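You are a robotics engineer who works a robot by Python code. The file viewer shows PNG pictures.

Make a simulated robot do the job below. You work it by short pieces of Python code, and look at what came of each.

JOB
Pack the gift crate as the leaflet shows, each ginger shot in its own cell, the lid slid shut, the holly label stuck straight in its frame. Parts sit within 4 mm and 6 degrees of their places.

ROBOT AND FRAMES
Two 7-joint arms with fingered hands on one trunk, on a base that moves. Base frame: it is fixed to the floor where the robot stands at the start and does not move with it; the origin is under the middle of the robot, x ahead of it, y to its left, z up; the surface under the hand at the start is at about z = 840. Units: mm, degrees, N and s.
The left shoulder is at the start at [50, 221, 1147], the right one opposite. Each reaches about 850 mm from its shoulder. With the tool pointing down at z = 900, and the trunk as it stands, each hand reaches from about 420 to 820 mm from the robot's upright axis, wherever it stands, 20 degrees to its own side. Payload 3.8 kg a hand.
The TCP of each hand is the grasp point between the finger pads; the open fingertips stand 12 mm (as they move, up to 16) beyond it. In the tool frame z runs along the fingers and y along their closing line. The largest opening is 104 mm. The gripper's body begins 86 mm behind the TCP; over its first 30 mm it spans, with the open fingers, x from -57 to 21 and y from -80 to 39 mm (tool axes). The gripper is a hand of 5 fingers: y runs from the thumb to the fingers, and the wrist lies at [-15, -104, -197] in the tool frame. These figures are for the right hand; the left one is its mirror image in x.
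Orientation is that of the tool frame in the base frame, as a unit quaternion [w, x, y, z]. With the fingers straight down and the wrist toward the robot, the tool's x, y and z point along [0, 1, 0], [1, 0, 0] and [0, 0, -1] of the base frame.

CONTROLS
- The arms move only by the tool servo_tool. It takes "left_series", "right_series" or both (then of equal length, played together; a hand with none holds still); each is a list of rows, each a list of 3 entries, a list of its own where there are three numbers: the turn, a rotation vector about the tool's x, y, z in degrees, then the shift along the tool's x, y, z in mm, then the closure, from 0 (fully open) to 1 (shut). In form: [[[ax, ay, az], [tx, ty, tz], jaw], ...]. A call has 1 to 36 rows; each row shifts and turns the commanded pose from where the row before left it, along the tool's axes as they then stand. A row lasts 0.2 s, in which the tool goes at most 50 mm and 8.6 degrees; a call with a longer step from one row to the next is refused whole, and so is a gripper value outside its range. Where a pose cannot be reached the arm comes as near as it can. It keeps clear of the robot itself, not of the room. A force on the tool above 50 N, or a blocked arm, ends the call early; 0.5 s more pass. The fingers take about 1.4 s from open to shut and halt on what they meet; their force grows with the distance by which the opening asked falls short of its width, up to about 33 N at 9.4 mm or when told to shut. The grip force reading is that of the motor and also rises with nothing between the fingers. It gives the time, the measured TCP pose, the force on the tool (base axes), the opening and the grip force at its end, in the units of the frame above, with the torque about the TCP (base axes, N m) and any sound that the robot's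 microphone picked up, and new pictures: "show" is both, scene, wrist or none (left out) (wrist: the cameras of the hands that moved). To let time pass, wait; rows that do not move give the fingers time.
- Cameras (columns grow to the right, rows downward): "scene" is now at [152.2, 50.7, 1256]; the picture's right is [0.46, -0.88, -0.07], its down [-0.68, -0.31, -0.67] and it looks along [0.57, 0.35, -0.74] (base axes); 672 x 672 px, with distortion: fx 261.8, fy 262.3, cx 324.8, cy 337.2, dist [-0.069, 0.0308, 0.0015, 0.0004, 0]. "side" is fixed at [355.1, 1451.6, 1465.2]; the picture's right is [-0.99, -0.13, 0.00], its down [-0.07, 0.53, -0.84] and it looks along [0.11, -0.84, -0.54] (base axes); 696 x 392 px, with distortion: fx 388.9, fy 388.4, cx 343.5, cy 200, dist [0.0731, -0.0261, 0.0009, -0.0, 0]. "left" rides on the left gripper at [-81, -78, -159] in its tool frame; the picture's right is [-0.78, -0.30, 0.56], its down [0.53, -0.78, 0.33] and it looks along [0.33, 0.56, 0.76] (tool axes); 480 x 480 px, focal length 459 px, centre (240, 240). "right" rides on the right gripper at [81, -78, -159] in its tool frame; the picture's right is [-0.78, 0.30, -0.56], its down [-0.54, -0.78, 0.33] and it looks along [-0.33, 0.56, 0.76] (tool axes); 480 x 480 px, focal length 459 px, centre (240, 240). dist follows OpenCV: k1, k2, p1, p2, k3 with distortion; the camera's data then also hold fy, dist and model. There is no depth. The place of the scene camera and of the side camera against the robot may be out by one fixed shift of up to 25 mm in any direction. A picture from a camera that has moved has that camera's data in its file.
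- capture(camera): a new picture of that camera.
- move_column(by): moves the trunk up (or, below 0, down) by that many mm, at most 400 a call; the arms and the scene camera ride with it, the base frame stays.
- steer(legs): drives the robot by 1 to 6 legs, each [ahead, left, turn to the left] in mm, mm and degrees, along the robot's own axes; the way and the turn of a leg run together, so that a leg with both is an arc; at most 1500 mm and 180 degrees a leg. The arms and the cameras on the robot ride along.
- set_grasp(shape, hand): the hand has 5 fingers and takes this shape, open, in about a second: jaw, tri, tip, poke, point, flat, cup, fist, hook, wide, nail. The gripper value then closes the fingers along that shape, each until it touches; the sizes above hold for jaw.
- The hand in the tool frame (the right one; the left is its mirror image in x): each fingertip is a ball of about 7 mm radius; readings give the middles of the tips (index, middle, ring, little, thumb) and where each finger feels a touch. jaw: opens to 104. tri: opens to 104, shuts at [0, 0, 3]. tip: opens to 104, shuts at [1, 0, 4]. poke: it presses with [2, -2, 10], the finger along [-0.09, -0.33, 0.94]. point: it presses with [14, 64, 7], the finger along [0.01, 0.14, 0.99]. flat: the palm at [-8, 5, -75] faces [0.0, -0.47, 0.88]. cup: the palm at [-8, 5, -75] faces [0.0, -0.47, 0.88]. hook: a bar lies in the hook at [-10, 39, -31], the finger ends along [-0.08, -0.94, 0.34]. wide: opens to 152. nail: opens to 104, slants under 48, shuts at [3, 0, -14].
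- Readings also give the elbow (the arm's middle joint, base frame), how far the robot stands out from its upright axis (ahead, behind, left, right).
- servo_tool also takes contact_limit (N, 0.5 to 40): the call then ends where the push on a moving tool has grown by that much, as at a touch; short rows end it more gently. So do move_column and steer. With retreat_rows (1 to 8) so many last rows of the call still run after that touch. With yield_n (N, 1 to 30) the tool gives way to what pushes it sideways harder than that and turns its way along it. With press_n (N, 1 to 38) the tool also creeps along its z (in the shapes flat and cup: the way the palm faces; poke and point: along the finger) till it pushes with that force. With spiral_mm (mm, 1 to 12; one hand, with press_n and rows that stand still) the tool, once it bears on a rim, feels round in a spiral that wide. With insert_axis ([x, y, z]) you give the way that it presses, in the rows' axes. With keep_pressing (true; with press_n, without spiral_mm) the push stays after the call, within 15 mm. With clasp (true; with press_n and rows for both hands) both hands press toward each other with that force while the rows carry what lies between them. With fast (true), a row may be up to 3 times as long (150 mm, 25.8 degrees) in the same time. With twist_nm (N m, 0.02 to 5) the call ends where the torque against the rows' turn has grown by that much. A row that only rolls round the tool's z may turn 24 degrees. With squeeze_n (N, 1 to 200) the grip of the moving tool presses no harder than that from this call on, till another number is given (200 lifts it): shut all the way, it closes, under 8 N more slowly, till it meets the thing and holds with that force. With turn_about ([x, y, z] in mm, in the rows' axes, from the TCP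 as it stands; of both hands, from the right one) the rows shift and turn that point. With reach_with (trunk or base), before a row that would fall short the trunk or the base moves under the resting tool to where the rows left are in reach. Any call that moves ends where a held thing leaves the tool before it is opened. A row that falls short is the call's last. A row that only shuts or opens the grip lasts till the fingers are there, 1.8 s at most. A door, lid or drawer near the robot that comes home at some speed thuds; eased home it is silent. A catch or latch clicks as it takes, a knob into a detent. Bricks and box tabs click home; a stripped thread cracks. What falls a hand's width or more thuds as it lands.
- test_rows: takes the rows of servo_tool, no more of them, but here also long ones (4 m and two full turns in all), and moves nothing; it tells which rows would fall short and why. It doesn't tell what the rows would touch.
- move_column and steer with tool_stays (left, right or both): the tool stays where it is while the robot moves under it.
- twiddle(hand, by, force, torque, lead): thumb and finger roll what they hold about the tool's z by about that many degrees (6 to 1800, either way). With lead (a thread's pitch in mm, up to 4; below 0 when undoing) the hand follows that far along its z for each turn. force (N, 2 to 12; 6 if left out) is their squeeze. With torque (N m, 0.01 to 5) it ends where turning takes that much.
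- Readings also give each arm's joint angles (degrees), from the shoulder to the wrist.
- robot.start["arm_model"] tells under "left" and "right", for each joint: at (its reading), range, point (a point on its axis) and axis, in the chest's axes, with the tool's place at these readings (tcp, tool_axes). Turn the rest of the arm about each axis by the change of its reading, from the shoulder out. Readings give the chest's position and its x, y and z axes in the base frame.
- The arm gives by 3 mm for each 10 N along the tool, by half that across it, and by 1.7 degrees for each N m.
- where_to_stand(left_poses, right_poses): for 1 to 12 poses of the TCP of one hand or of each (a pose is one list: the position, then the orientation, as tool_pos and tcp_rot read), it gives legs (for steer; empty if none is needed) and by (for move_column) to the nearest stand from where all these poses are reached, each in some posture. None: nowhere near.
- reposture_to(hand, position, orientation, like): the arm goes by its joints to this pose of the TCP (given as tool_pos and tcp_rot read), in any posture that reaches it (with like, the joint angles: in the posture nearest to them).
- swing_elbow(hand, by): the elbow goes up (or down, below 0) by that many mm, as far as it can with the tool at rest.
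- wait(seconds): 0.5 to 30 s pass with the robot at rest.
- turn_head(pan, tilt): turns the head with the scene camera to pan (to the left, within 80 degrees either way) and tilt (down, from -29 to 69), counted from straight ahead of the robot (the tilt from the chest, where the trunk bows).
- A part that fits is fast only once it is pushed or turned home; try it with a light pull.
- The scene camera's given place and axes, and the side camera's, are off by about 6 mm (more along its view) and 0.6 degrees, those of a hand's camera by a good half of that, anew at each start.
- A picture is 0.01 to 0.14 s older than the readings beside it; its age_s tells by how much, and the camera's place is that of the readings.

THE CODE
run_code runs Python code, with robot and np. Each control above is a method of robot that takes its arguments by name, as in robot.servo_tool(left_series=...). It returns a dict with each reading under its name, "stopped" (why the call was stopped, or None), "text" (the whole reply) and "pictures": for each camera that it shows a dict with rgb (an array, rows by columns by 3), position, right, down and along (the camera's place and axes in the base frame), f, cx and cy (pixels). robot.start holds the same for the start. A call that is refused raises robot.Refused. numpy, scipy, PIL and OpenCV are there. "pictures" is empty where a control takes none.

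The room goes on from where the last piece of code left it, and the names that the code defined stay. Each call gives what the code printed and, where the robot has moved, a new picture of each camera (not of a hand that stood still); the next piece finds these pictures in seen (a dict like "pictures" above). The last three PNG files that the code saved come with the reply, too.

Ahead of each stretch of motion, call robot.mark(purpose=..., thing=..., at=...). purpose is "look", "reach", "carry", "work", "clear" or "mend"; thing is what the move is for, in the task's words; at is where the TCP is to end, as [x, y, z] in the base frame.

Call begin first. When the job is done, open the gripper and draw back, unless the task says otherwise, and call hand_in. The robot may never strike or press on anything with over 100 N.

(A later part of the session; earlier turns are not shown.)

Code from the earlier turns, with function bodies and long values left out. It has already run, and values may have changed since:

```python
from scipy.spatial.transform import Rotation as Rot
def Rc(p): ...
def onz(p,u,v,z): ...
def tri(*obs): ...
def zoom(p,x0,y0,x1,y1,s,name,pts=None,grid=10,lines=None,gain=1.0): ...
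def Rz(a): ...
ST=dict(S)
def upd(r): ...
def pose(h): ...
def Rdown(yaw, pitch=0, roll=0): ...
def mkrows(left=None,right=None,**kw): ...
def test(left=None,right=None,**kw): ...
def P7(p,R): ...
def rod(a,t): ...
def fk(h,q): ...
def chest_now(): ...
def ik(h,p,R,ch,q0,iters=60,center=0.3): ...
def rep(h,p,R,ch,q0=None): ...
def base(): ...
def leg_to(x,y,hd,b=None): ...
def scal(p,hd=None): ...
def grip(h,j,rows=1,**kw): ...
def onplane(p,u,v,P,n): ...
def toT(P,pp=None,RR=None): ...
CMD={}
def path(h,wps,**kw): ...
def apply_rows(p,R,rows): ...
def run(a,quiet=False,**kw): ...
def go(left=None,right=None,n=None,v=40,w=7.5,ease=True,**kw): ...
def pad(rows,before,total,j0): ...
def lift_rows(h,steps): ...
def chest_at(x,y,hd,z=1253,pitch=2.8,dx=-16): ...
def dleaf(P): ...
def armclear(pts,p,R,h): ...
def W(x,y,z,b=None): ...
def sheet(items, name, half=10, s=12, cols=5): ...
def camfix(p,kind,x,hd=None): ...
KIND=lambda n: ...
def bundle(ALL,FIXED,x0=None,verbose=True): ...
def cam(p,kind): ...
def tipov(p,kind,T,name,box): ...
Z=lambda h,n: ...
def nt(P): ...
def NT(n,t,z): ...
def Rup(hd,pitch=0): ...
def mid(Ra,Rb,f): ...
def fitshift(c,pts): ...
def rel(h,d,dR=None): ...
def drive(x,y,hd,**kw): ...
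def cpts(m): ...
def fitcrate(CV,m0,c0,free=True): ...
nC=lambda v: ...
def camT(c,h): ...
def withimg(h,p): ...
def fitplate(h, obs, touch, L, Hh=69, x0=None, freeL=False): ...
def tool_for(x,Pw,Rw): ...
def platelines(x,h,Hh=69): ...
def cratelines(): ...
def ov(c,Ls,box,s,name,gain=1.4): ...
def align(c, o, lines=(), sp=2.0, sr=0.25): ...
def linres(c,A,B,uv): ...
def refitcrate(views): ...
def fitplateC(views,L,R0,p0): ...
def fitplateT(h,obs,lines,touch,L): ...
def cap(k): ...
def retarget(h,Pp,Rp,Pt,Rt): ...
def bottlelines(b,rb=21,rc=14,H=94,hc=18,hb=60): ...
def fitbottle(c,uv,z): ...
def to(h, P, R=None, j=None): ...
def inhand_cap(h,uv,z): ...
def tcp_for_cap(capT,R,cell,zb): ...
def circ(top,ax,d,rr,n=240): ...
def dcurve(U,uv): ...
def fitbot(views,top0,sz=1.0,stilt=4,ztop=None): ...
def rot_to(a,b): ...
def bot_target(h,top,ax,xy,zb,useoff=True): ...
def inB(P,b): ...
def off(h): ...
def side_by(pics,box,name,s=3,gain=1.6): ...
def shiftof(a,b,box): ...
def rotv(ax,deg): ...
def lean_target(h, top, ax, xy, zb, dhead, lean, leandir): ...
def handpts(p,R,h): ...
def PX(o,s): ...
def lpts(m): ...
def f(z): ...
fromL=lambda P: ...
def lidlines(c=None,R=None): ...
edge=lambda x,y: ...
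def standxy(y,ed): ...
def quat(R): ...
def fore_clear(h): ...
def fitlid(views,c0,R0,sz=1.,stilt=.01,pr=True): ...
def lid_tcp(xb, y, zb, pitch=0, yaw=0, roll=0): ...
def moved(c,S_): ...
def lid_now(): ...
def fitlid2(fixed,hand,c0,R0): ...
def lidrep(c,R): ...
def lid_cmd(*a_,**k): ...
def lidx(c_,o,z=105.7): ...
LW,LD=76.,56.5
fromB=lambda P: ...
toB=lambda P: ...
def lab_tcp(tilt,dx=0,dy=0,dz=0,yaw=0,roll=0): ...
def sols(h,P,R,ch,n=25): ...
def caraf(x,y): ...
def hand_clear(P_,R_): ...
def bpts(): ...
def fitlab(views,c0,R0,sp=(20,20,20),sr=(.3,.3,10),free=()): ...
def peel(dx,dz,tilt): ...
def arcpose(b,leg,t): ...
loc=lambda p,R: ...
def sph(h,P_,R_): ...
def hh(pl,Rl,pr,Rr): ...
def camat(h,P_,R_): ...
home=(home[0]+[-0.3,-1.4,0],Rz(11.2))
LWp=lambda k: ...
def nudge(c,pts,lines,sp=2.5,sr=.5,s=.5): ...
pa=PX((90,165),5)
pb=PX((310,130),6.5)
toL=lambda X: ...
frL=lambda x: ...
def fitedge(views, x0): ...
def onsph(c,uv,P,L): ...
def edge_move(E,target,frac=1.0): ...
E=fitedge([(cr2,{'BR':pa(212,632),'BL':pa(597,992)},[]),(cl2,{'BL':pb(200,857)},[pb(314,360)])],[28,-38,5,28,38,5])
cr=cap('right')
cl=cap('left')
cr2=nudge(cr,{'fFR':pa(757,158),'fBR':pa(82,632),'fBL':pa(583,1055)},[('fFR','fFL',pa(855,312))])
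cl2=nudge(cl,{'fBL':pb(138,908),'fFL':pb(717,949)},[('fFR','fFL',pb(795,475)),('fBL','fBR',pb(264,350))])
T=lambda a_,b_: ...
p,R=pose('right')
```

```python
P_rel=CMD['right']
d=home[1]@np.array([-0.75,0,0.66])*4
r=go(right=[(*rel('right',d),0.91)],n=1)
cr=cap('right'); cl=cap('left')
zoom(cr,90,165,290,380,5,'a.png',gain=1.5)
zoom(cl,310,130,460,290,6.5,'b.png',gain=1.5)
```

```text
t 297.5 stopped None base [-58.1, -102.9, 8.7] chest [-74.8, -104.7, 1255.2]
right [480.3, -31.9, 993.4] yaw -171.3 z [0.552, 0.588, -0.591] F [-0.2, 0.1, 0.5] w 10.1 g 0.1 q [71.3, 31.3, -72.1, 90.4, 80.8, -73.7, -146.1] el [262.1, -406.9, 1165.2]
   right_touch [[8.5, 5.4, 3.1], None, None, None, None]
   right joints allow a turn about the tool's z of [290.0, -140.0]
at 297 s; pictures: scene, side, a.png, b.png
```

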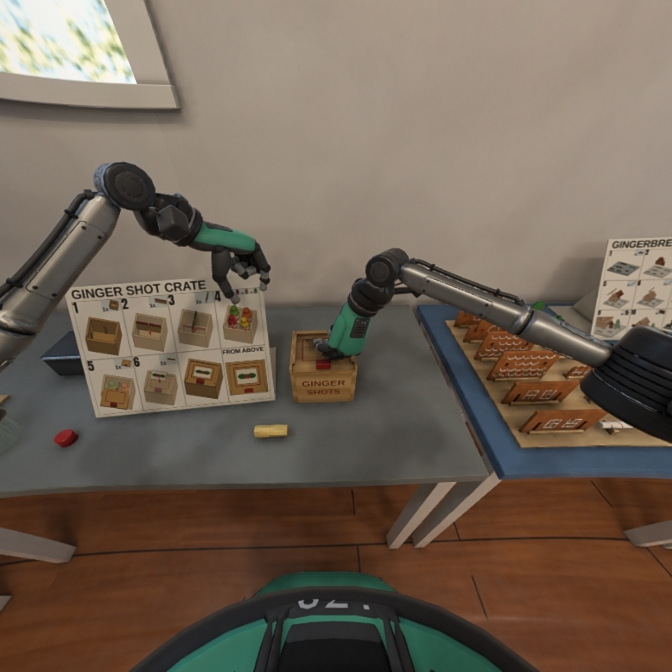

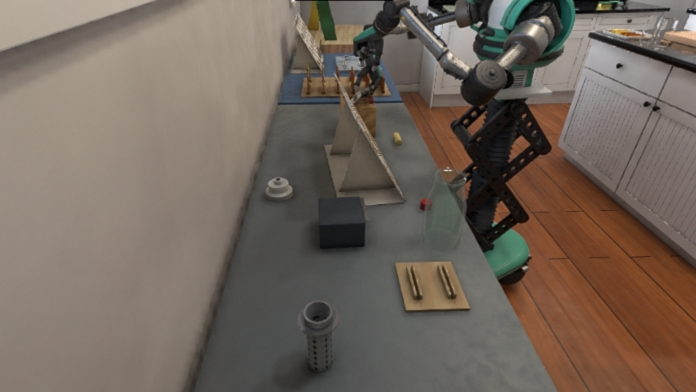

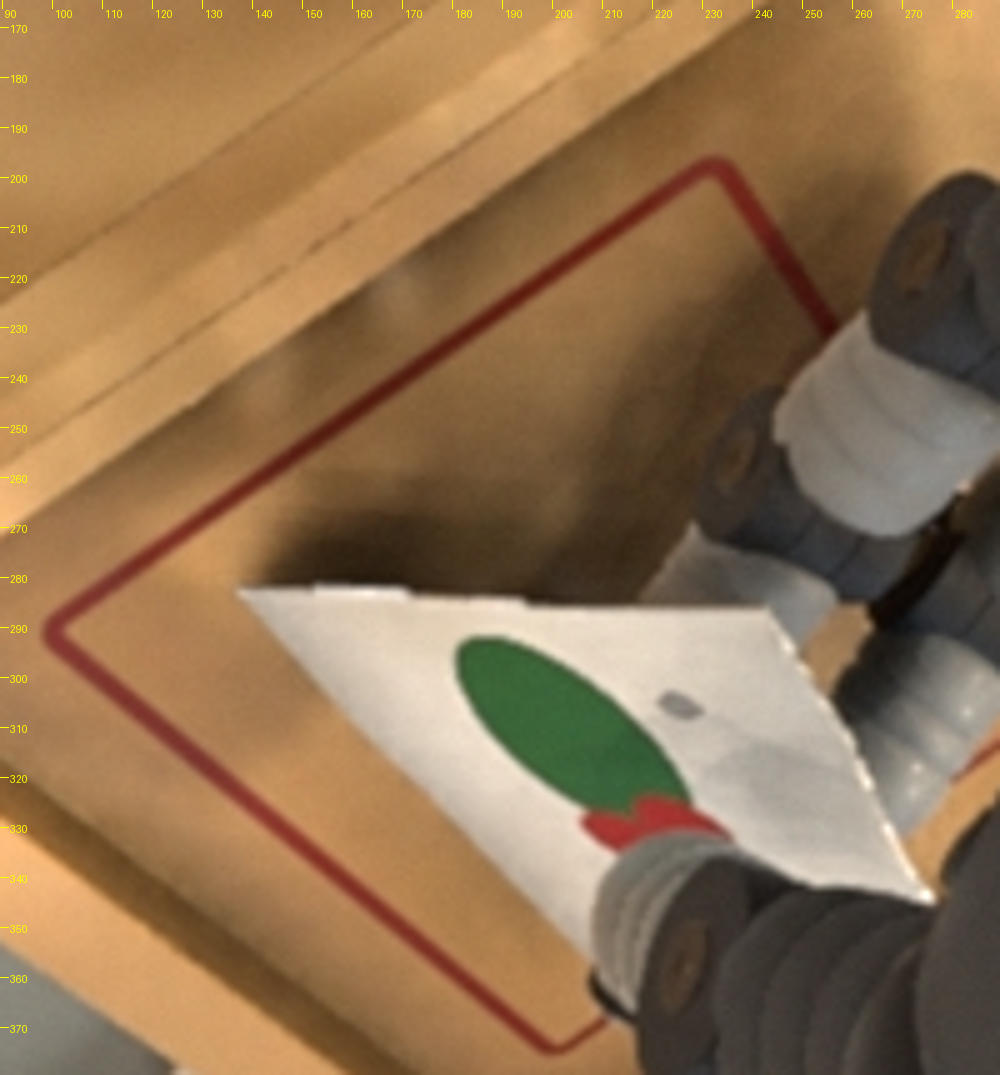

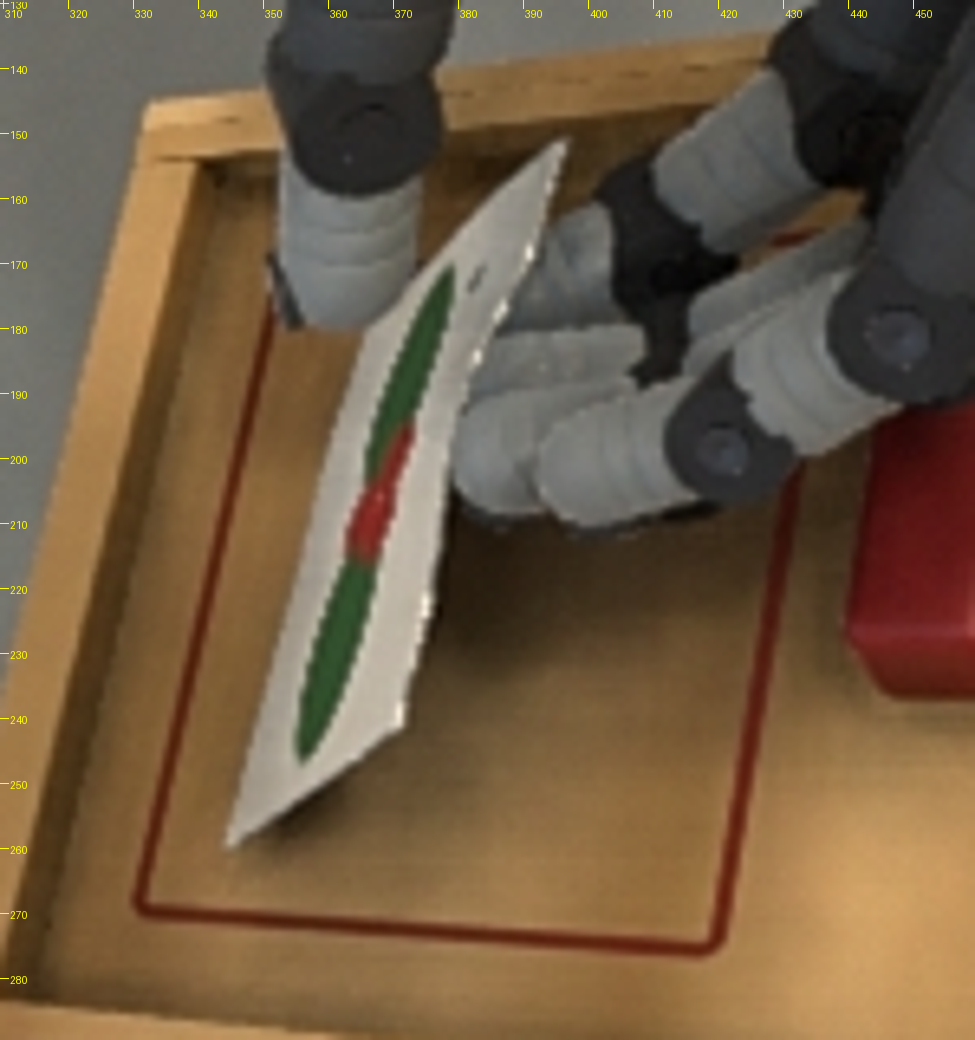

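```python
cr2=nudge(cr,{'fFR':pa(717,162),'fBR':pa(49,633),'fBL':pa(555,1052)},[('fFR','fFL',pa(830,328))])
cl2=nudge(cl,{'fBL':pb(138,908),'fFL':pb(717,949)},[('fFR','fFL',pb(795,480)),('fBL','fBR',pb(268,330))])
p,R=pose('right'); toT=lambda x:R.T@(frL(x)-p)
for n_,a_,b_ in [('FR',(768,606),(568,138)),('spot',(680,706),(478,279)),('DIP',(765,478),(655,245)),('PIP',(965,275),(835,135))]:
    X,e=T(a_,b_); print(n_,X,e,'tool',toT(X).round(1))
E=fitedge([(cr2,{'BR':pa(234,591)},[pa(400,770),pa(588,950)]),(cl2,{'BL':pb(224,851)},[pb(365,330)])],[25,-38,2,25,38,2])
print('FL',onsph(cl2,pb(403,725),frL(E[3:]),LD)[0])
print(toL(p),[toL(p+R@np.array(t)).round(1) for t in ST['right_fingertips']])
for uv,xx in(((740,460),16),((930,262),20)):
    print(toT(toL(onplane(cr2,*pa(*uv),p+R@[xx,0,0],R[:,0]))))
for uv,xx in(((725,455),-51),((898,330),-52)):
    print(toT(toL(onplane(cl2,*pb(*uv),p+R@[xx,0,0],R[:,0]))))
zoom(cl,340,60,480,260,5,'a.png',gain=1.6)
zoom(cr,200,140,400,400,4,'b.png',gain=1.6)
```

```text
nudge [ 0.46 -1.18  0.3  -0.18  0.13  0.12] res [ 0.36 -0.07 -0.3  -0.35  0.45  0.14 -0.56]
nudge [-0.1   0.02 -0.64 -0.18  0.14 -0.03] res [-0.07  0.14  0.08 -0.12 -0.23 -0.27]
FR [-18.5 -37.3  39.2] [0.3, 0.3] tool [ 13.    8.9 -15.1]
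spot [ -6.9 -24.6  30.8] [0.0, 0.0] tool [8.4 7.5 3.5]
DIP [-23.7 -32.6  22.5] [0.1, 0.1] tool [12.8 24.8 -6.4]
PIP [-45.1 -42.4  27.2] [1.5, 1.5] tool [ 12.9  35.6 -27.8]
BR [ 22.11 -37.26  -0.22] BL [24.08 38.64  3.5 ] len 76.02358948052476 yaw -1.4881165734355253 roll 2.8124560349511962 res [-0.26  0.28  1.1  -0.58  0.04 -0.01  0.13  0.03]
FL [-15.07  38.28  44.24]
[ -6.8  -19.02  41.2 ] [array([-10.4, -24.4,  27.8]), array([-14.9,  -7.4,  35.9]), array([-20.9,   6.2,  45.5]), array([-35.2,  13.7,  57.3]), array([  4.1, -18.7,  47.8])]
[16.   24.37 -7.36]
[ 20.    29.42 -35.94]
[-51.    16.45 -23.08]
[-52.    21.75 -42.69]
at 297 s; pictures: a.png, b.png
```

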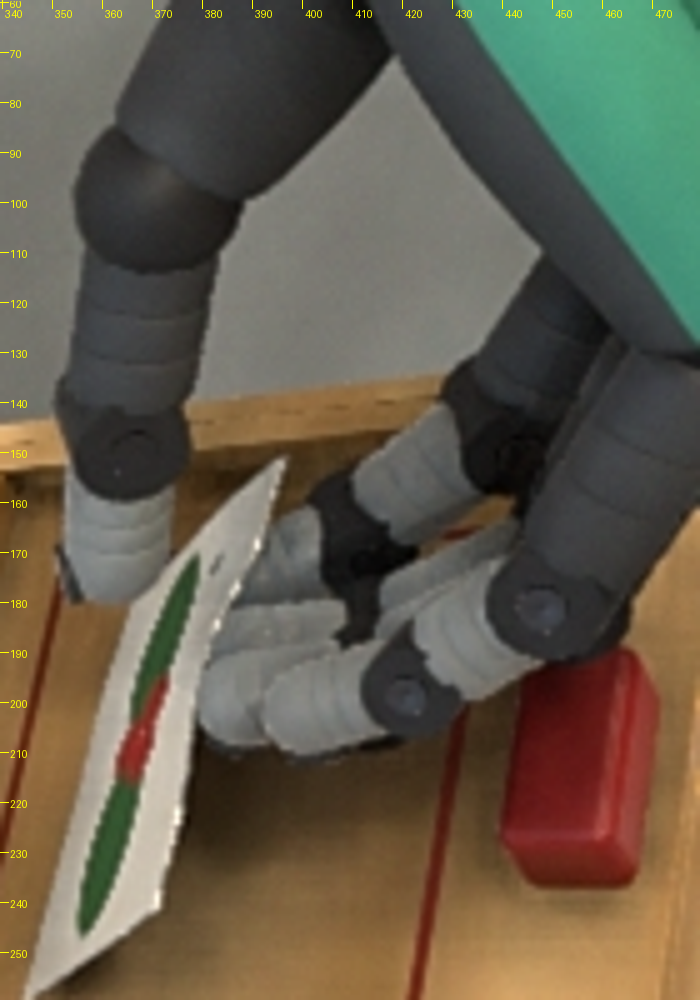

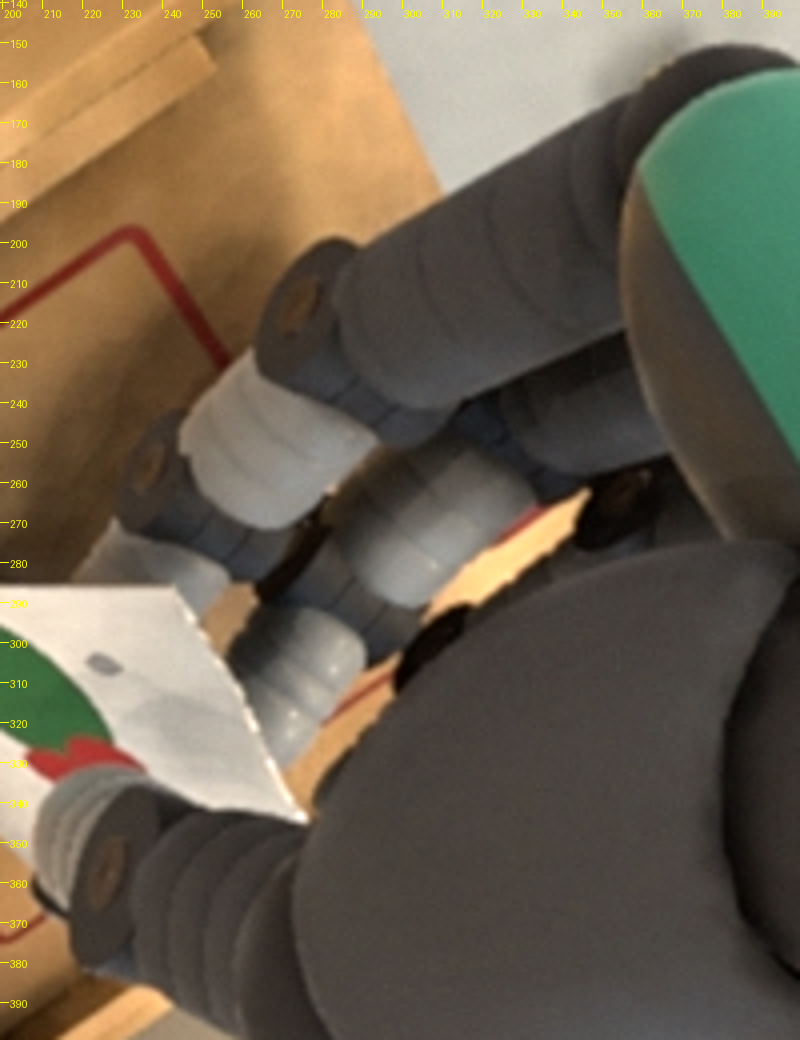

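```python
FING=np.array([(7.2,12,3.4,7),(10.5,25,-7,7.5),(12,34,-30,8.5),(14,25,-72,12),(-11,9.7,3.3,7),(-9,25,-7.5,7.5),(-8,37,-30,8.5),(-8,27,-75,12),(-28.3,7.2,0,7),(-27,22,-11,7.5),(-27,33,-33,8.5),(-43.6,8.5,-12.8,7),(-44,18,-23,7),(-45,24,-43,8)])
def boxd(x,lo,hi): return np.linalg.norm(np.maximum(np.maximum(np.array(lo)-x,x-np.array(hi)),0))
def fclear(P_,R_):
    X=np.array([toL(P_+R_@f[:3]) for f in FING]); r_=FING[:,3]
    return dict(lid=round((X[:,2]-r_).min(),1),knob=round(min(boxd(x,(-64,-15,0),(-49.5,15,16.5))-q for x,q in zip(X,r_)),1),rim=round(min(boxd(x,(-70,-72,0),(60,-58,9.5))-q for x,q in zip(X,r_)),1))
def Rmin(tilt,hd): return Rot.from_rotvec(np.radians(tilt)*np.array([-np.sin(np.radians(hd)),np.cos(np.radians(hd)),0])).as_matrix()
spotT=np.array([8.4,7.5,3.5])
def tack_move(target,D):
    pc,Rc_=CMD['right']; pm,Rm=pose('right'); Dw=home[1]@D@home[1].T
    pn=frL(target)-Dw@Rm@spotT
    return pc+(pn-pm),Dw@Rc_,pn,Dw@Rm
D=Rmin(46,5)@Rmin(46,-3).T
P1,R1,pn,Rn=tack_move([-8.0,-24.4,21.5],D)
print(fclear(p,R),fclear(pn,Rn),P1-CMD['right'][0],np.degrees(Rot.from_matrix(D).as_rotvec()))
robot.mark(purpose='carry',thing='holly label',at=P1.round().tolist())
r=go(right=[(P1,R1,0.91)],n=4,contact_limit=3)
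cr=cap('right'); cl=cap('left')
zoom(cr,90,165,290,380,5,'a.png',gain=1.5)
zoom(cl,310,130,460,290,6.5,'b.png',gain=1.5)
```

```text
{'lid': np.float64(16.0), 'knob': np.float64(12.1), 'rim': np.float64(17.1)} {'lid': np.float64(7.4), 'knob': np.float64(5.9), 'rim': np.float64(10.5)} [-1.6   0.88 -9.91] [-5.75 -0.1   2.44]
t 298.8 stopped stopped in row 4 (right hand): the force on the tool changed by as much as was asked; the commanded pose now lies on the row's line, as far along as the tool got base [-58.1, -102.9, 8.7] chest [-74.6, -104.8, 1255.1]
right [478.2, -30.6, 987.5] yaw -165.5 z [0.544, 0.566, -0.619] F [0.7, -0.8, 1.3] w 9.2 g 0.1 q [72.5, 29.6, -73.7, 89.4, 79.1, -76.1, -146.4] el [267.6, -397.2, 1169.9]
   right_touch [[8.2, 5.3, 3.4], [-11.8, 38.7, -15.5], None, None, None]
   right joints allow a turn about the tool's z of [310.0, -140.0]
   stopped in row 4 (right hand) the force on the tool changed by as much as was asked; the commanded pose now lies on the row's line, as far along as the tool got
at 299 s; pictures: scene, right, side, a.png, b.png
```

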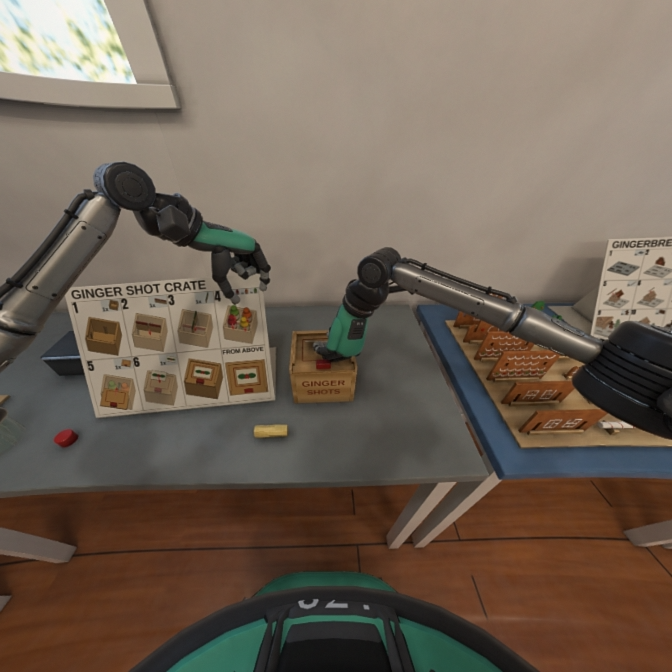

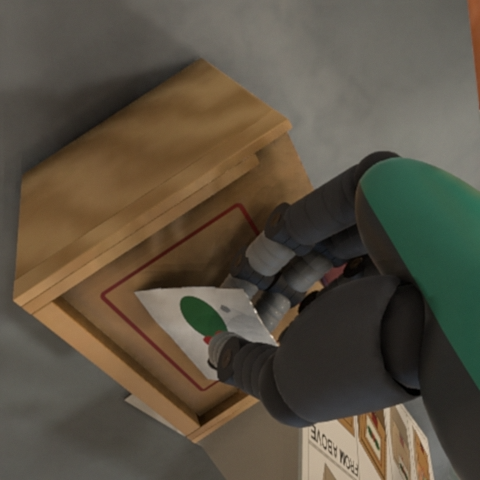

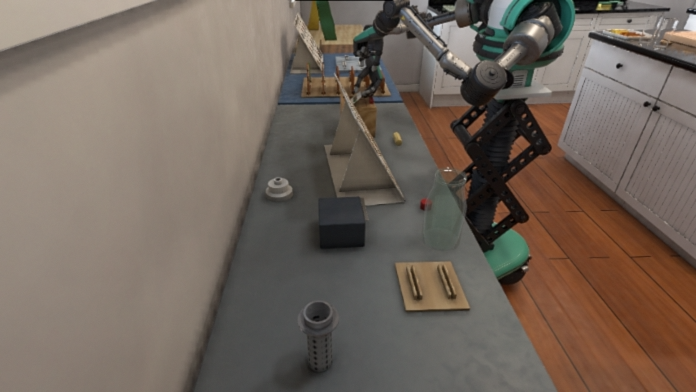

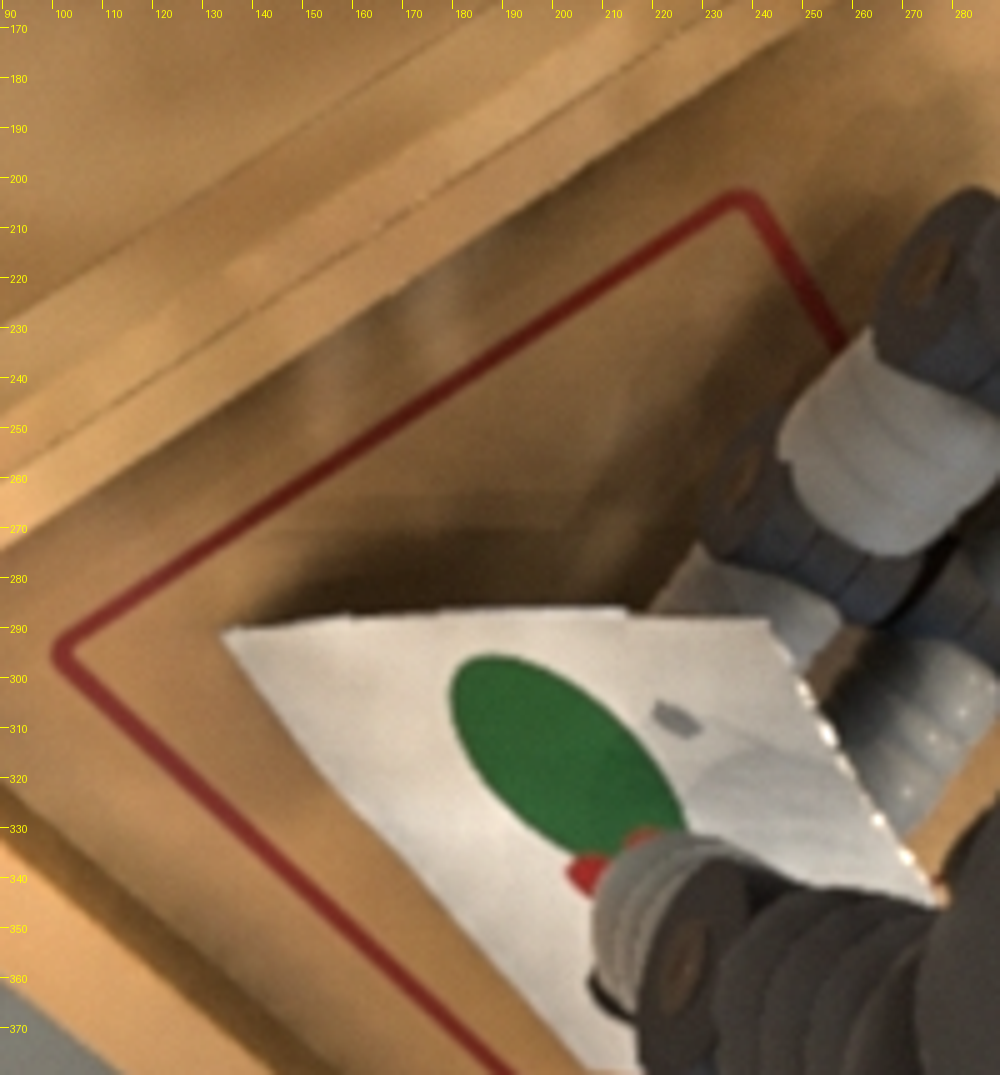

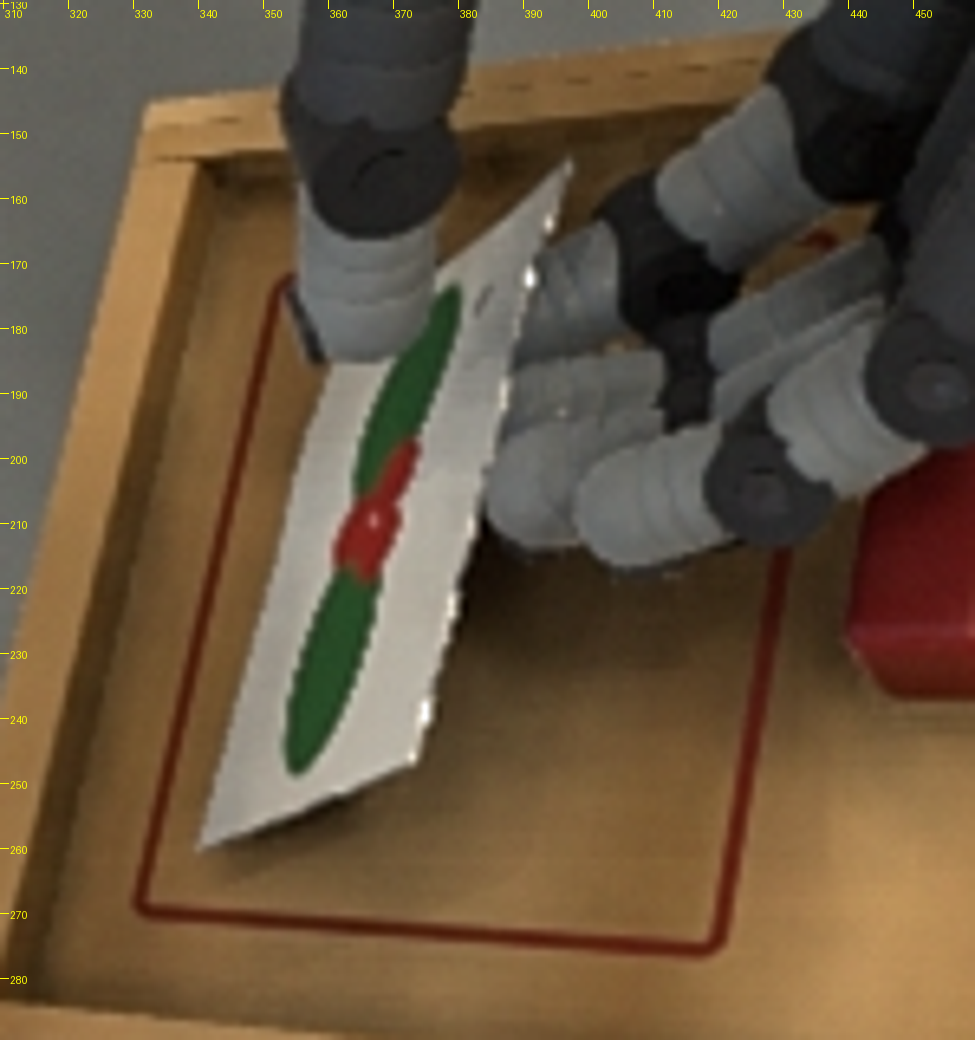

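```python
zoom(cr,90,185,290,400,5,'a.png',gain=1.5); pa2=PX((90,185),5)
cl2=nudge(cl,{'fBL':pb(138,908),'fFL':pb(717,949)},[('fFR','fFL',pb(782,565)),('fBL','fBR',pb(268,330))])
cr2=nudge(cr,{'fFR':pa(745,195),'fBR':pa(58,653)},[('fFR','fFL',pa(840,343)),('fBR','fBL',pa(500,1070))])
p,R=pose('right')
for n_,a_,b_ in [('FR',(769,619),(571,157)),('spot',(677,720),(484,299))]:
    X,e=T(a_,b_); print(n_,X,e,'tool',toT(X).round(1))
for z in (0.3,1.3): print([toL(onz(c_,*uv,home[0][2]+z)).round(1) for c_,uv in((cr2,pa(219,633)),(cr2,pa(325,780)),(cr2,pa(420,875)),(cr2,pa(585,1066)),(cl2,pb(195,851)),(cl2,pb(266,580)),(cl2,pb(290,480)),(cl2,pb(330,365)))])
print('FL',onsph(cl2,pb(417,762),frL([29.5,37.5,1]),LD)[0])
print(toL(p),[toL(p+R@np.array(t)).round(1) for t in ST['right_fingertips']], 'touch',toL(p+R@np.array(ST['right_touch'][1])))
```

```text
nudge [-0.07  0.07 -0.71 -0.19  0.13 -0.04] res [-0.06  0.11  0.2  -0.08 -0.38 -0.3 ]
nudge [ 0.27 -0.47 -0.96  0.26 -0.11  0.13] res [ 0.52 -0.18 -0.2   0.01 -0.62  0.28]
FR [-18.1 -36.3  36.6] [0.3, 0.3] tool [ 13.2   6.2 -15.4]
spot [ -6.5 -23.9  27.3] [0.1, 0.1] tool [8.8 4.7 3.4]
[array([ 24.5, -38.1,   0.3]), array([ 27.1, -17. ,   0.3]), array([27.1,  0.2,  0.3]), array([29.2, 37.8,  0.3]), array([29.8, 37.7,  0.3]), array([28.3, -0.3,  0.3]), array([ 28. , -14.8,   0.3]), array([ 25.9, -31.9,   0.3])]
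[array([ 24.2, -38.9,   1.3]), array([ 26.8, -17.8,   1.3]), array([26.8, -0.8,  1.3]), array([28.8, 36.6,  1.3]), array([29.3, 38. ,  1.3]), array([27.7,  0.2,  1.3]), array([ 27.5, -14.3,   1.3]), array([ 25.4, -31.3,   1.3])]
FL [-14.04  39.5   36.95]
[ -8.61 -17.33  35.3 ] [array([-10.3, -22.5,  24.2]), array([-16.9,  -6.1,  28.7]), array([-23.4,   7.7,  37.9]), array([-38.1,  15.5,  49.2]), array([  2.2, -16.2,  41.9])] touch [-49.01 -15.27  19.8 ]
at 299 s; pictures: a.png
```

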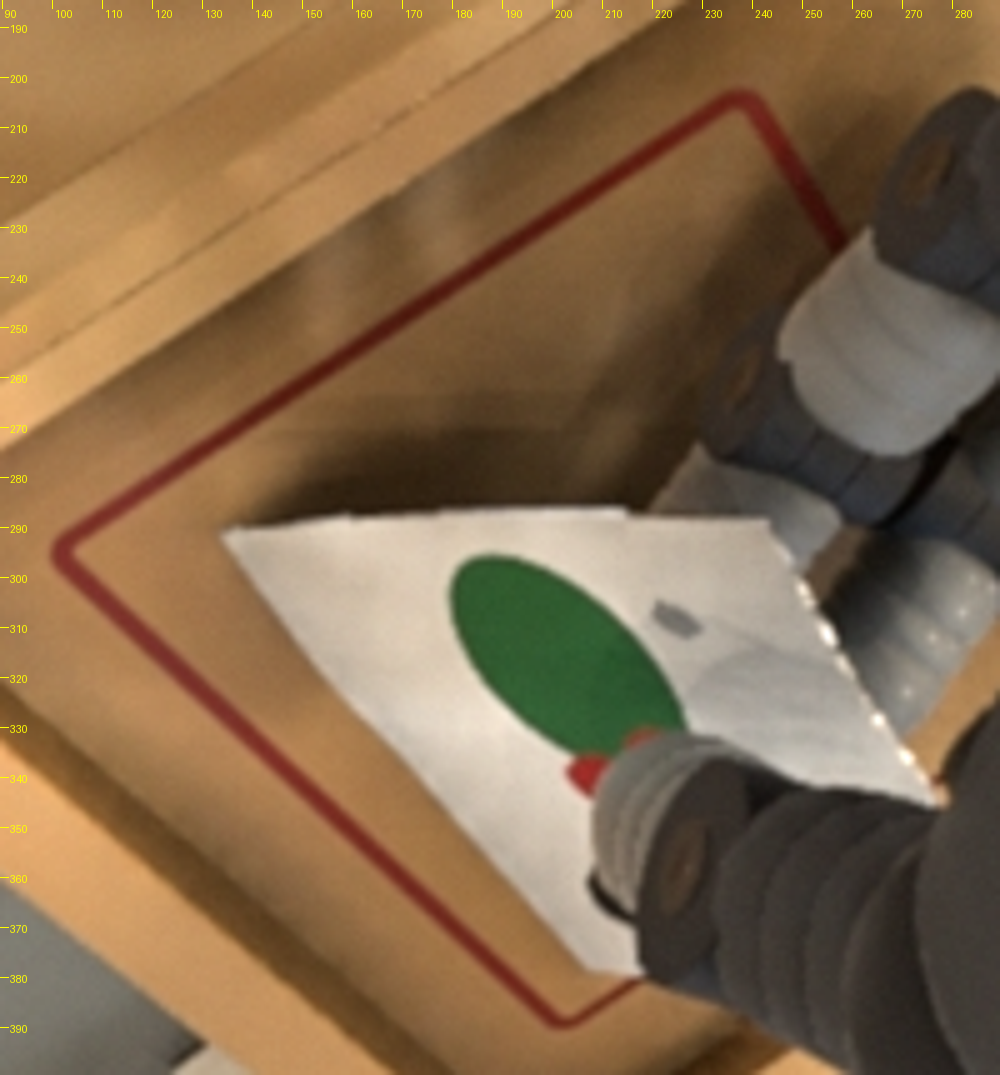

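```python
def right_adj(dx,dy,dz,dyaw,about=(27.4,0,0)):
    pc,Rc_=CMD.get('right',pose('right')); c=frL(about)
    return c+Rz(dyaw)@(pc-c)+home[1]@np.array([dx,dy,dz]),Rz(dyaw)@Rc_
P1,R1=right_adj(1.6,1.5,0,1.7)
RL=Rdown(-48,0,0); PL=frL([20,26.5,36]); PLm=frL([8,45,85])
pl,Rl=pose('left')
for t in np.linspace(0,1,6):
    for A_,B_ in ((pl,PLm),(PLm,PL)):
        P_=A_+(B_-A_)*t; X_,r_=sph('left',P_,RL); print(round(hh(P_,RL,P1,R1)),round((dleaf(X_)-r_).min()),end=' | ')
    print()
print(hh(frL([20,26.5,11]),RL,P1,R1))
a=mkrows(left=[(PLm,RL,0.9),(PL,RL,0.97)],right=[(P1,R1,0.91)],v=22,w=5)
t=robot.test_rows(**a); print(t['text'][:900])
q,e,mg,pts=ik('left',frL([20,26.5,11]),RL,chest_now(),np.array(ST['left_joint angles'])); print(q.round(),e,mg,pts[3].round(), dleaf(pts[3]+(pts[5]-pts[3])*np.linspace(0,1,20)[:,None]).min())
```

```text
126 66 | 33 69 | 
107 54 | 25 67 | 
90 47 | 18 66 | 
75 48 | 13 64 | 
53 57 | 12 61 | 
33 69 | 9 58 | 
5.848500125158285
every row is in reach
left fingertips at the last pose, as now bent (base frame): [[515.0, -3.0, 985.0], [501.0, 27.0, 1037.0], [510.0, 40.0, 1045.0], [518.0, 48.0, 1051.0], [478.0, 39.0, 986.0]]
right fingertips at the last pose, as now bent (base frame): [[479.0, -37.0, 976.0], [470.0, -22.0, 981.0], [460.0, -10.0, 990.0], [445.0, -6.0, 1000.0], [490.0, -28.0, 994.0]]
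[ 61.  27. -58.  79.  69. -64. -16.] 3.032014237902737e-13 49.75599576374252 [ 152.  263. 1123.] 124.48913649458058
at 299 s; pictures: scene, side
```

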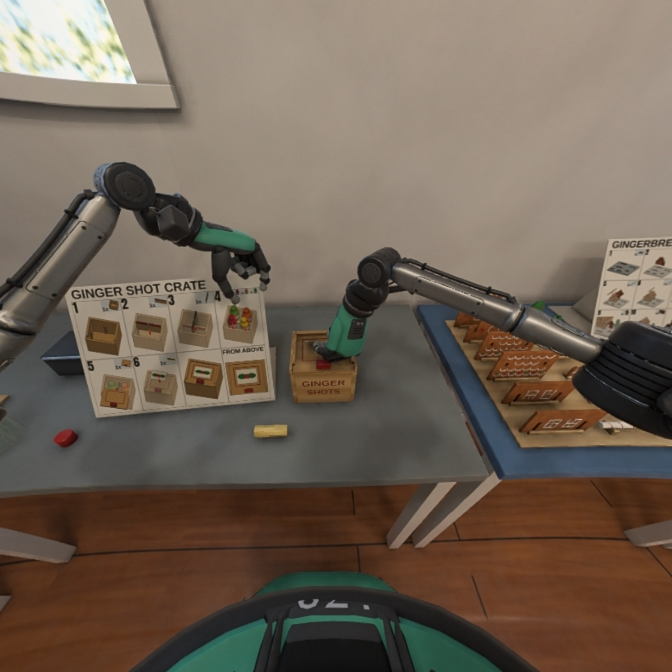

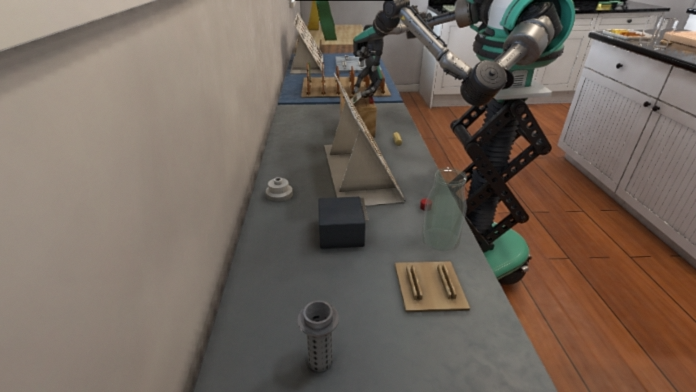

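```python
RL=Rdown(-45,0,0)
a=mkrows(left=[(PLm,RL,0.9),(PL,RL,0.97)],right=[(P1,R1,0.91)],v=20,w=5)
robot.mark(purpose='reach',thing='holly label',at=frL([20,26.5,11]).round().tolist())
r=run(a)
print(ST['left_fingertips'],toL(pose('left')[0]),toL(pose('right')[0]))
cr=cap('right'); cl=cap('left')
zoom(cr,90,185,290,400,5,'a.png',gain=1.7)
zoom(cl,150,150,480,480,3,'b.png',gain=1.5)
```

```text
t 301.4 stopped None base [-58.1, -102.9, 8.7] chest [-74.5, -104.6, 1255.2]
left [495.6, 19.2, 986.3] yaw -45.1 z [0.006, 0.0, -1.0] F [0.5, 0.3, 1.0] w 4.1 g 8.8 q [55.8, 23.6, -46.9, 83.1, 59.9, -71.5, -13.5] el [147.4, 254.0, 1102.4]
right [481.3, -31.2, 987.7] yaw -163.3 z [0.526, 0.577, -0.625] F [0.6, -0.7, -0.1] w 9.2 g 0.0 q [72.8, 28.9, -73.7, 87.9, 79.8, -76.9, -149.2] el [269.5, -395.4, 1170.3]
   right_touch [[8.6, 4.7, 2.6], None, None, None, None]
   left joints allow a turn about the tool's z of [60.0, -80.0]
   right joints allow a turn about the tool's z of [300.0, -140.0]
[[-1.3, 6.5, 2.3], [9.2, -3.2, -48.5], [25.4, -6.9, -57.3], [35.5, -8.6, -63.2], [-0.2, -7.6, 2.1]] [18.13 28.14 34.1 ] [ -5.69 -18.52  35.5 ]
at 301 s; pictures: scene, left, side, a.png, b.png
```

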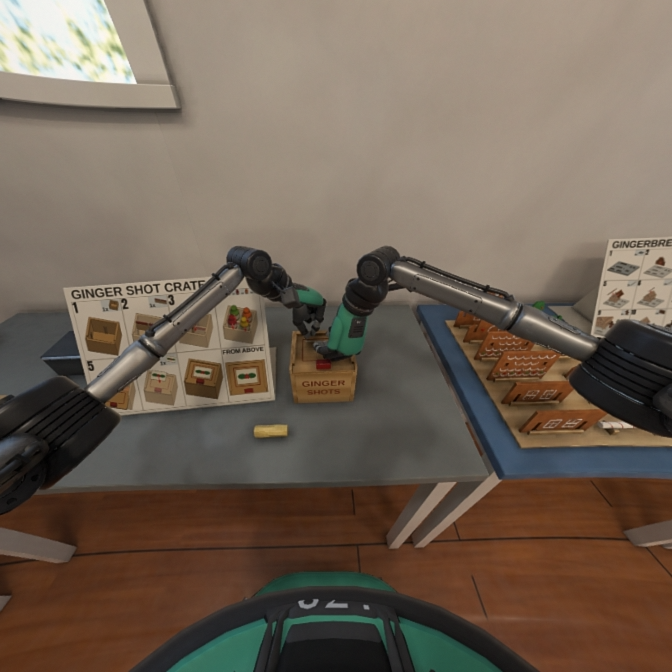

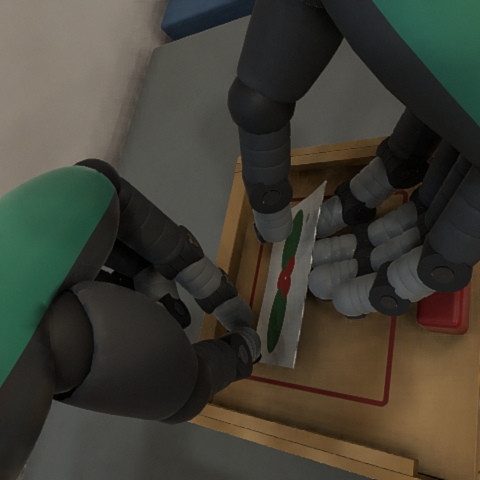

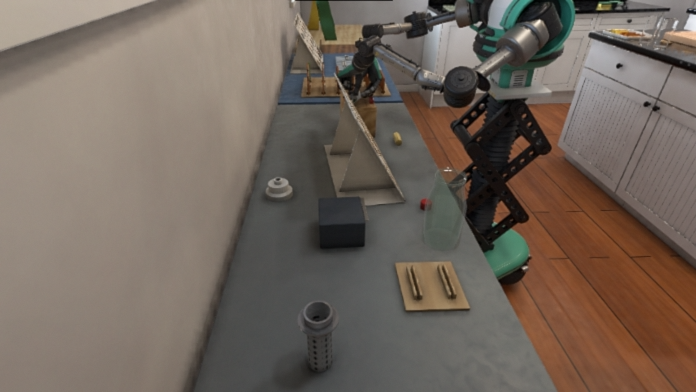

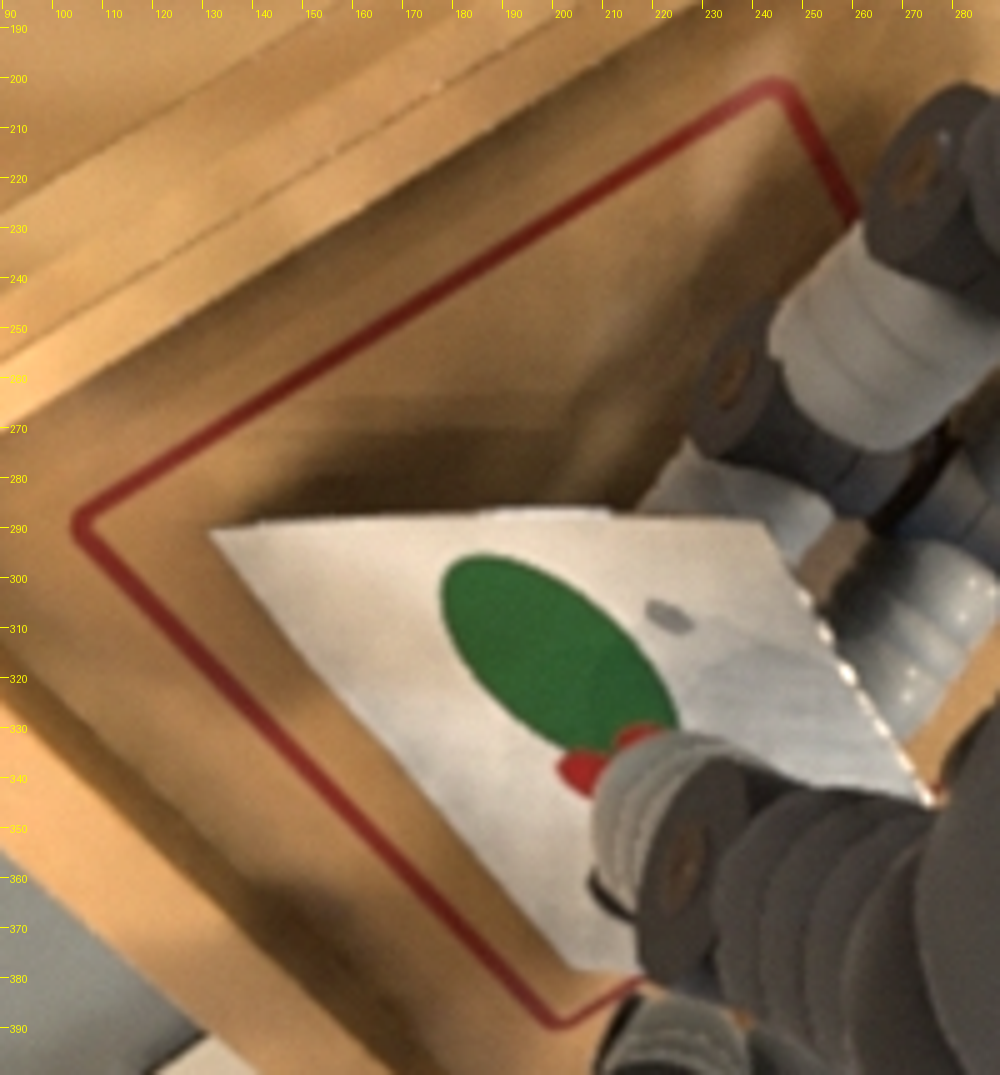

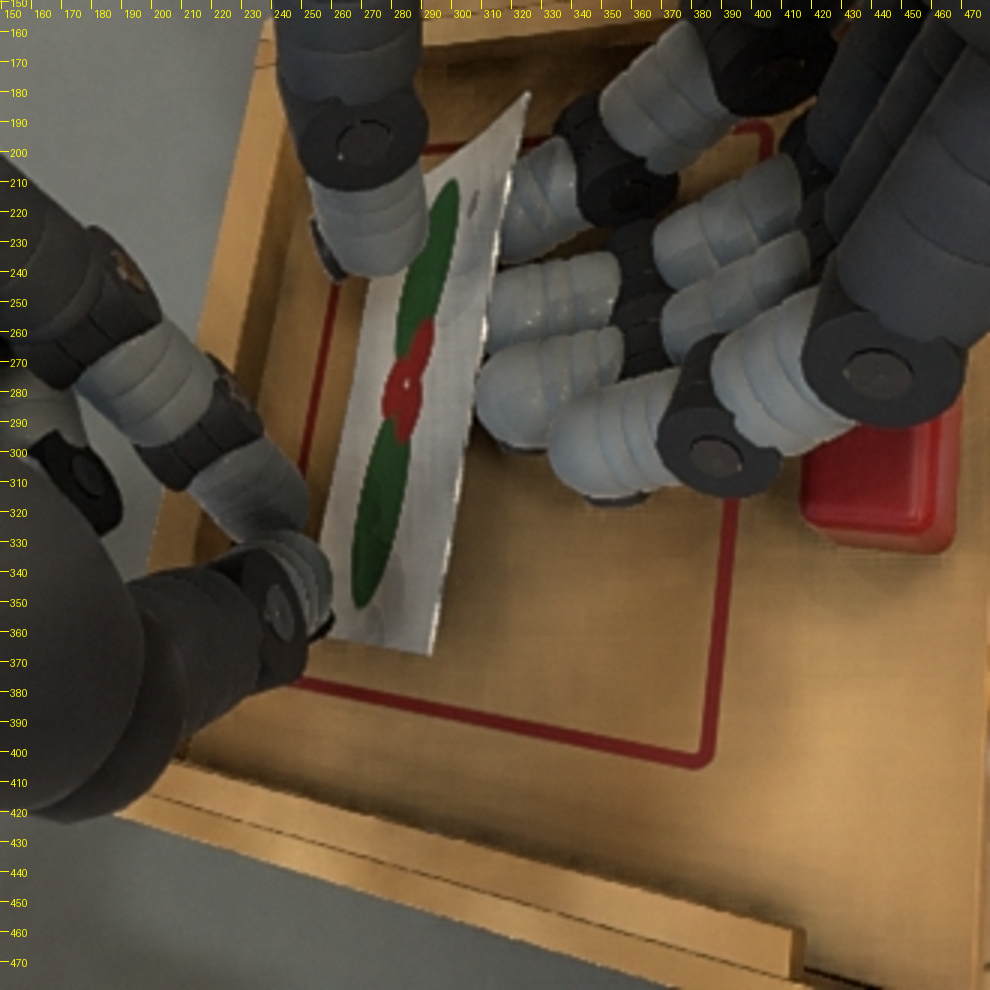

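```python
pc_=PX((150,150),3)
cr2=nudge(cr,{'fFR':pa2(780,82),'fBR':pa2(77,525),'fBL':pa2(558,1028)},[('fFR','fFL',pa2(851,210))])
cl2=nudge(cl,{'fFL':pc_(705,764),'fFR':pc_(765,126)},[('fFR','fFL',pc_(731,505)),('fBL','fBR',pc_(335,290)),('fBL','fBR',pc_(305,465)),('fBL','fFL',pc_(305,683)),('fBR','fFR',pc_(430,149))])
T2=lambda a_,b_:(lambda o:(toL(o[0]).round(1),o[1]))(tri((cr2,*pa2(*a_)),(cl2,*pc_(*b_))))
print('FR',T2((762,521),(529,91)),'spot',T2((669,617),(473,204)))
for z in (0.3,1.3): print([toL(onz(c_,*uv,home[0][2]+z)).round(1) for c_,uv in((cr2,pa2(207,531)),(cr2,pa2(320,680)),(cr2,pa2(420,790)),(cr2,pa2(570,967)),(cl2,pc_(368,280)),(cl2,pc_(345,420)),(cl2,pc_(324,520)))])
print('FL',onsph(cl2,pc_(432,656),frL([30,39,.5]),LD)[0])
pl,Rl=pose('left'); sh=np.array(cl2['position'])-np.array(cl['position'])
Dl=Rc(cl2)@Rc(cl).T
print([toL(np.array(cl2['position'])+Dl@(pl+Rl@np.array(ST['left_fingertips'][i])-np.array(cl['position']))).round(1) for i in (0,4)],[toL(pl+Rl@np.array(ST['left_fingertips'][i])).round(1) for i in (0,4)])
```

```text
nudge [ 1.69 -1.82 -0.65 -0.12  0.12  0.01] res [ 0.13  0.23 -0.4  -0.59  0.65  0.2  -0.37]
nudge [-0.11 -2.22 -1.26 -0.25 -0.25  0.28] res [ 0.51 -0.57  0.91 -0.04 -0.45  0.02  1.18  0.11 -1.13]
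FR (array([-15.1, -36.6,  36.2]), [0.2, 0.2]) spot (array([ -3.8, -24.2,  26.8]), [0.1, 0.1])
[array([ 27.9, -37.8,   0.3]), array([ 29.5, -16.1,   0.3]), array([29.5,  3.1,  0.3]), array([30.5, 37.7,  0.3]), array([ 29.4, -21.9,   0.3]), array([29.1,  2.9,  0.3]), array([29.8, 19.9,  0.3])]
[array([ 27.6, -38.5,   1.3]), array([ 29.2, -17. ,   1.3]), array([29.2,  2.1,  1.3]), array([30.2, 36.5,  1.3]), array([ 28.7, -21.6,   1.3]), array([28.4,  3.1,  1.3]), array([29.1, 20. ,  1.3])]
FL [-13.56  39.45  36.48]
[array([20.9, 20.9, 31. ]), array([14. , 33.2, 31.2])] [array([20.7, 22. , 31.8]), array([13.8, 34.3, 32. ])]
at 301 s; pictures: none, as the robot has not moved
```

```python
robot.mark(purpose='work',thing='holly label',at=frL([21,27,10]).round().tolist())
P_,R_=rel('left',home[1]@np.array([3,-0.5,-20.5])); Pm_,_=rel('left',home[1]@np.array([3,-0.5,-8]))
r=go(left=[(Pm_,R_,0.97),(P_,R_,0.97)],n=5,contact_limit=2)
print(toL(pose('left')[0]),toL(pose('right')[0]),ST.get('left_touch'))
cr=cap('right'); cl=cap('left')
zoom(cr,90,185,290,400,5,'a.png',gain=1.7)
zoom(cl,150,150,480,480,3,'b.png',gain=1.5)
```

```text
t 302.9 stopped None base [-58.1, -102.9, 8.7] chest [-74.7, -104.6, 1255.2]
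left [500.2, 17.3, 968.7] yaw -45.1 z [0.006, 0.0, -1.0] F [0.1, 0.7, -0.1] w 1.2 g 0.1 q [54.6, 22.9, -47.4, 81.2, 59.3, -69.3, -14.9] el [146.3, 244.7, 1096.2]
   right_touch [[6.8, 4.9, 2.8], None, None, None, None]
   left joints allow a turn about the tool's z of [60.0, -80.0]
[22.27 25.38 16.5 ] [ -5.8 -18.6  35.5] [[-0.2, 15.5, 4.5], None, None, None, [-0.1, -14.8, 2.1]]
at 303 s; pictures: scene, left, side, a.png, b.png
```

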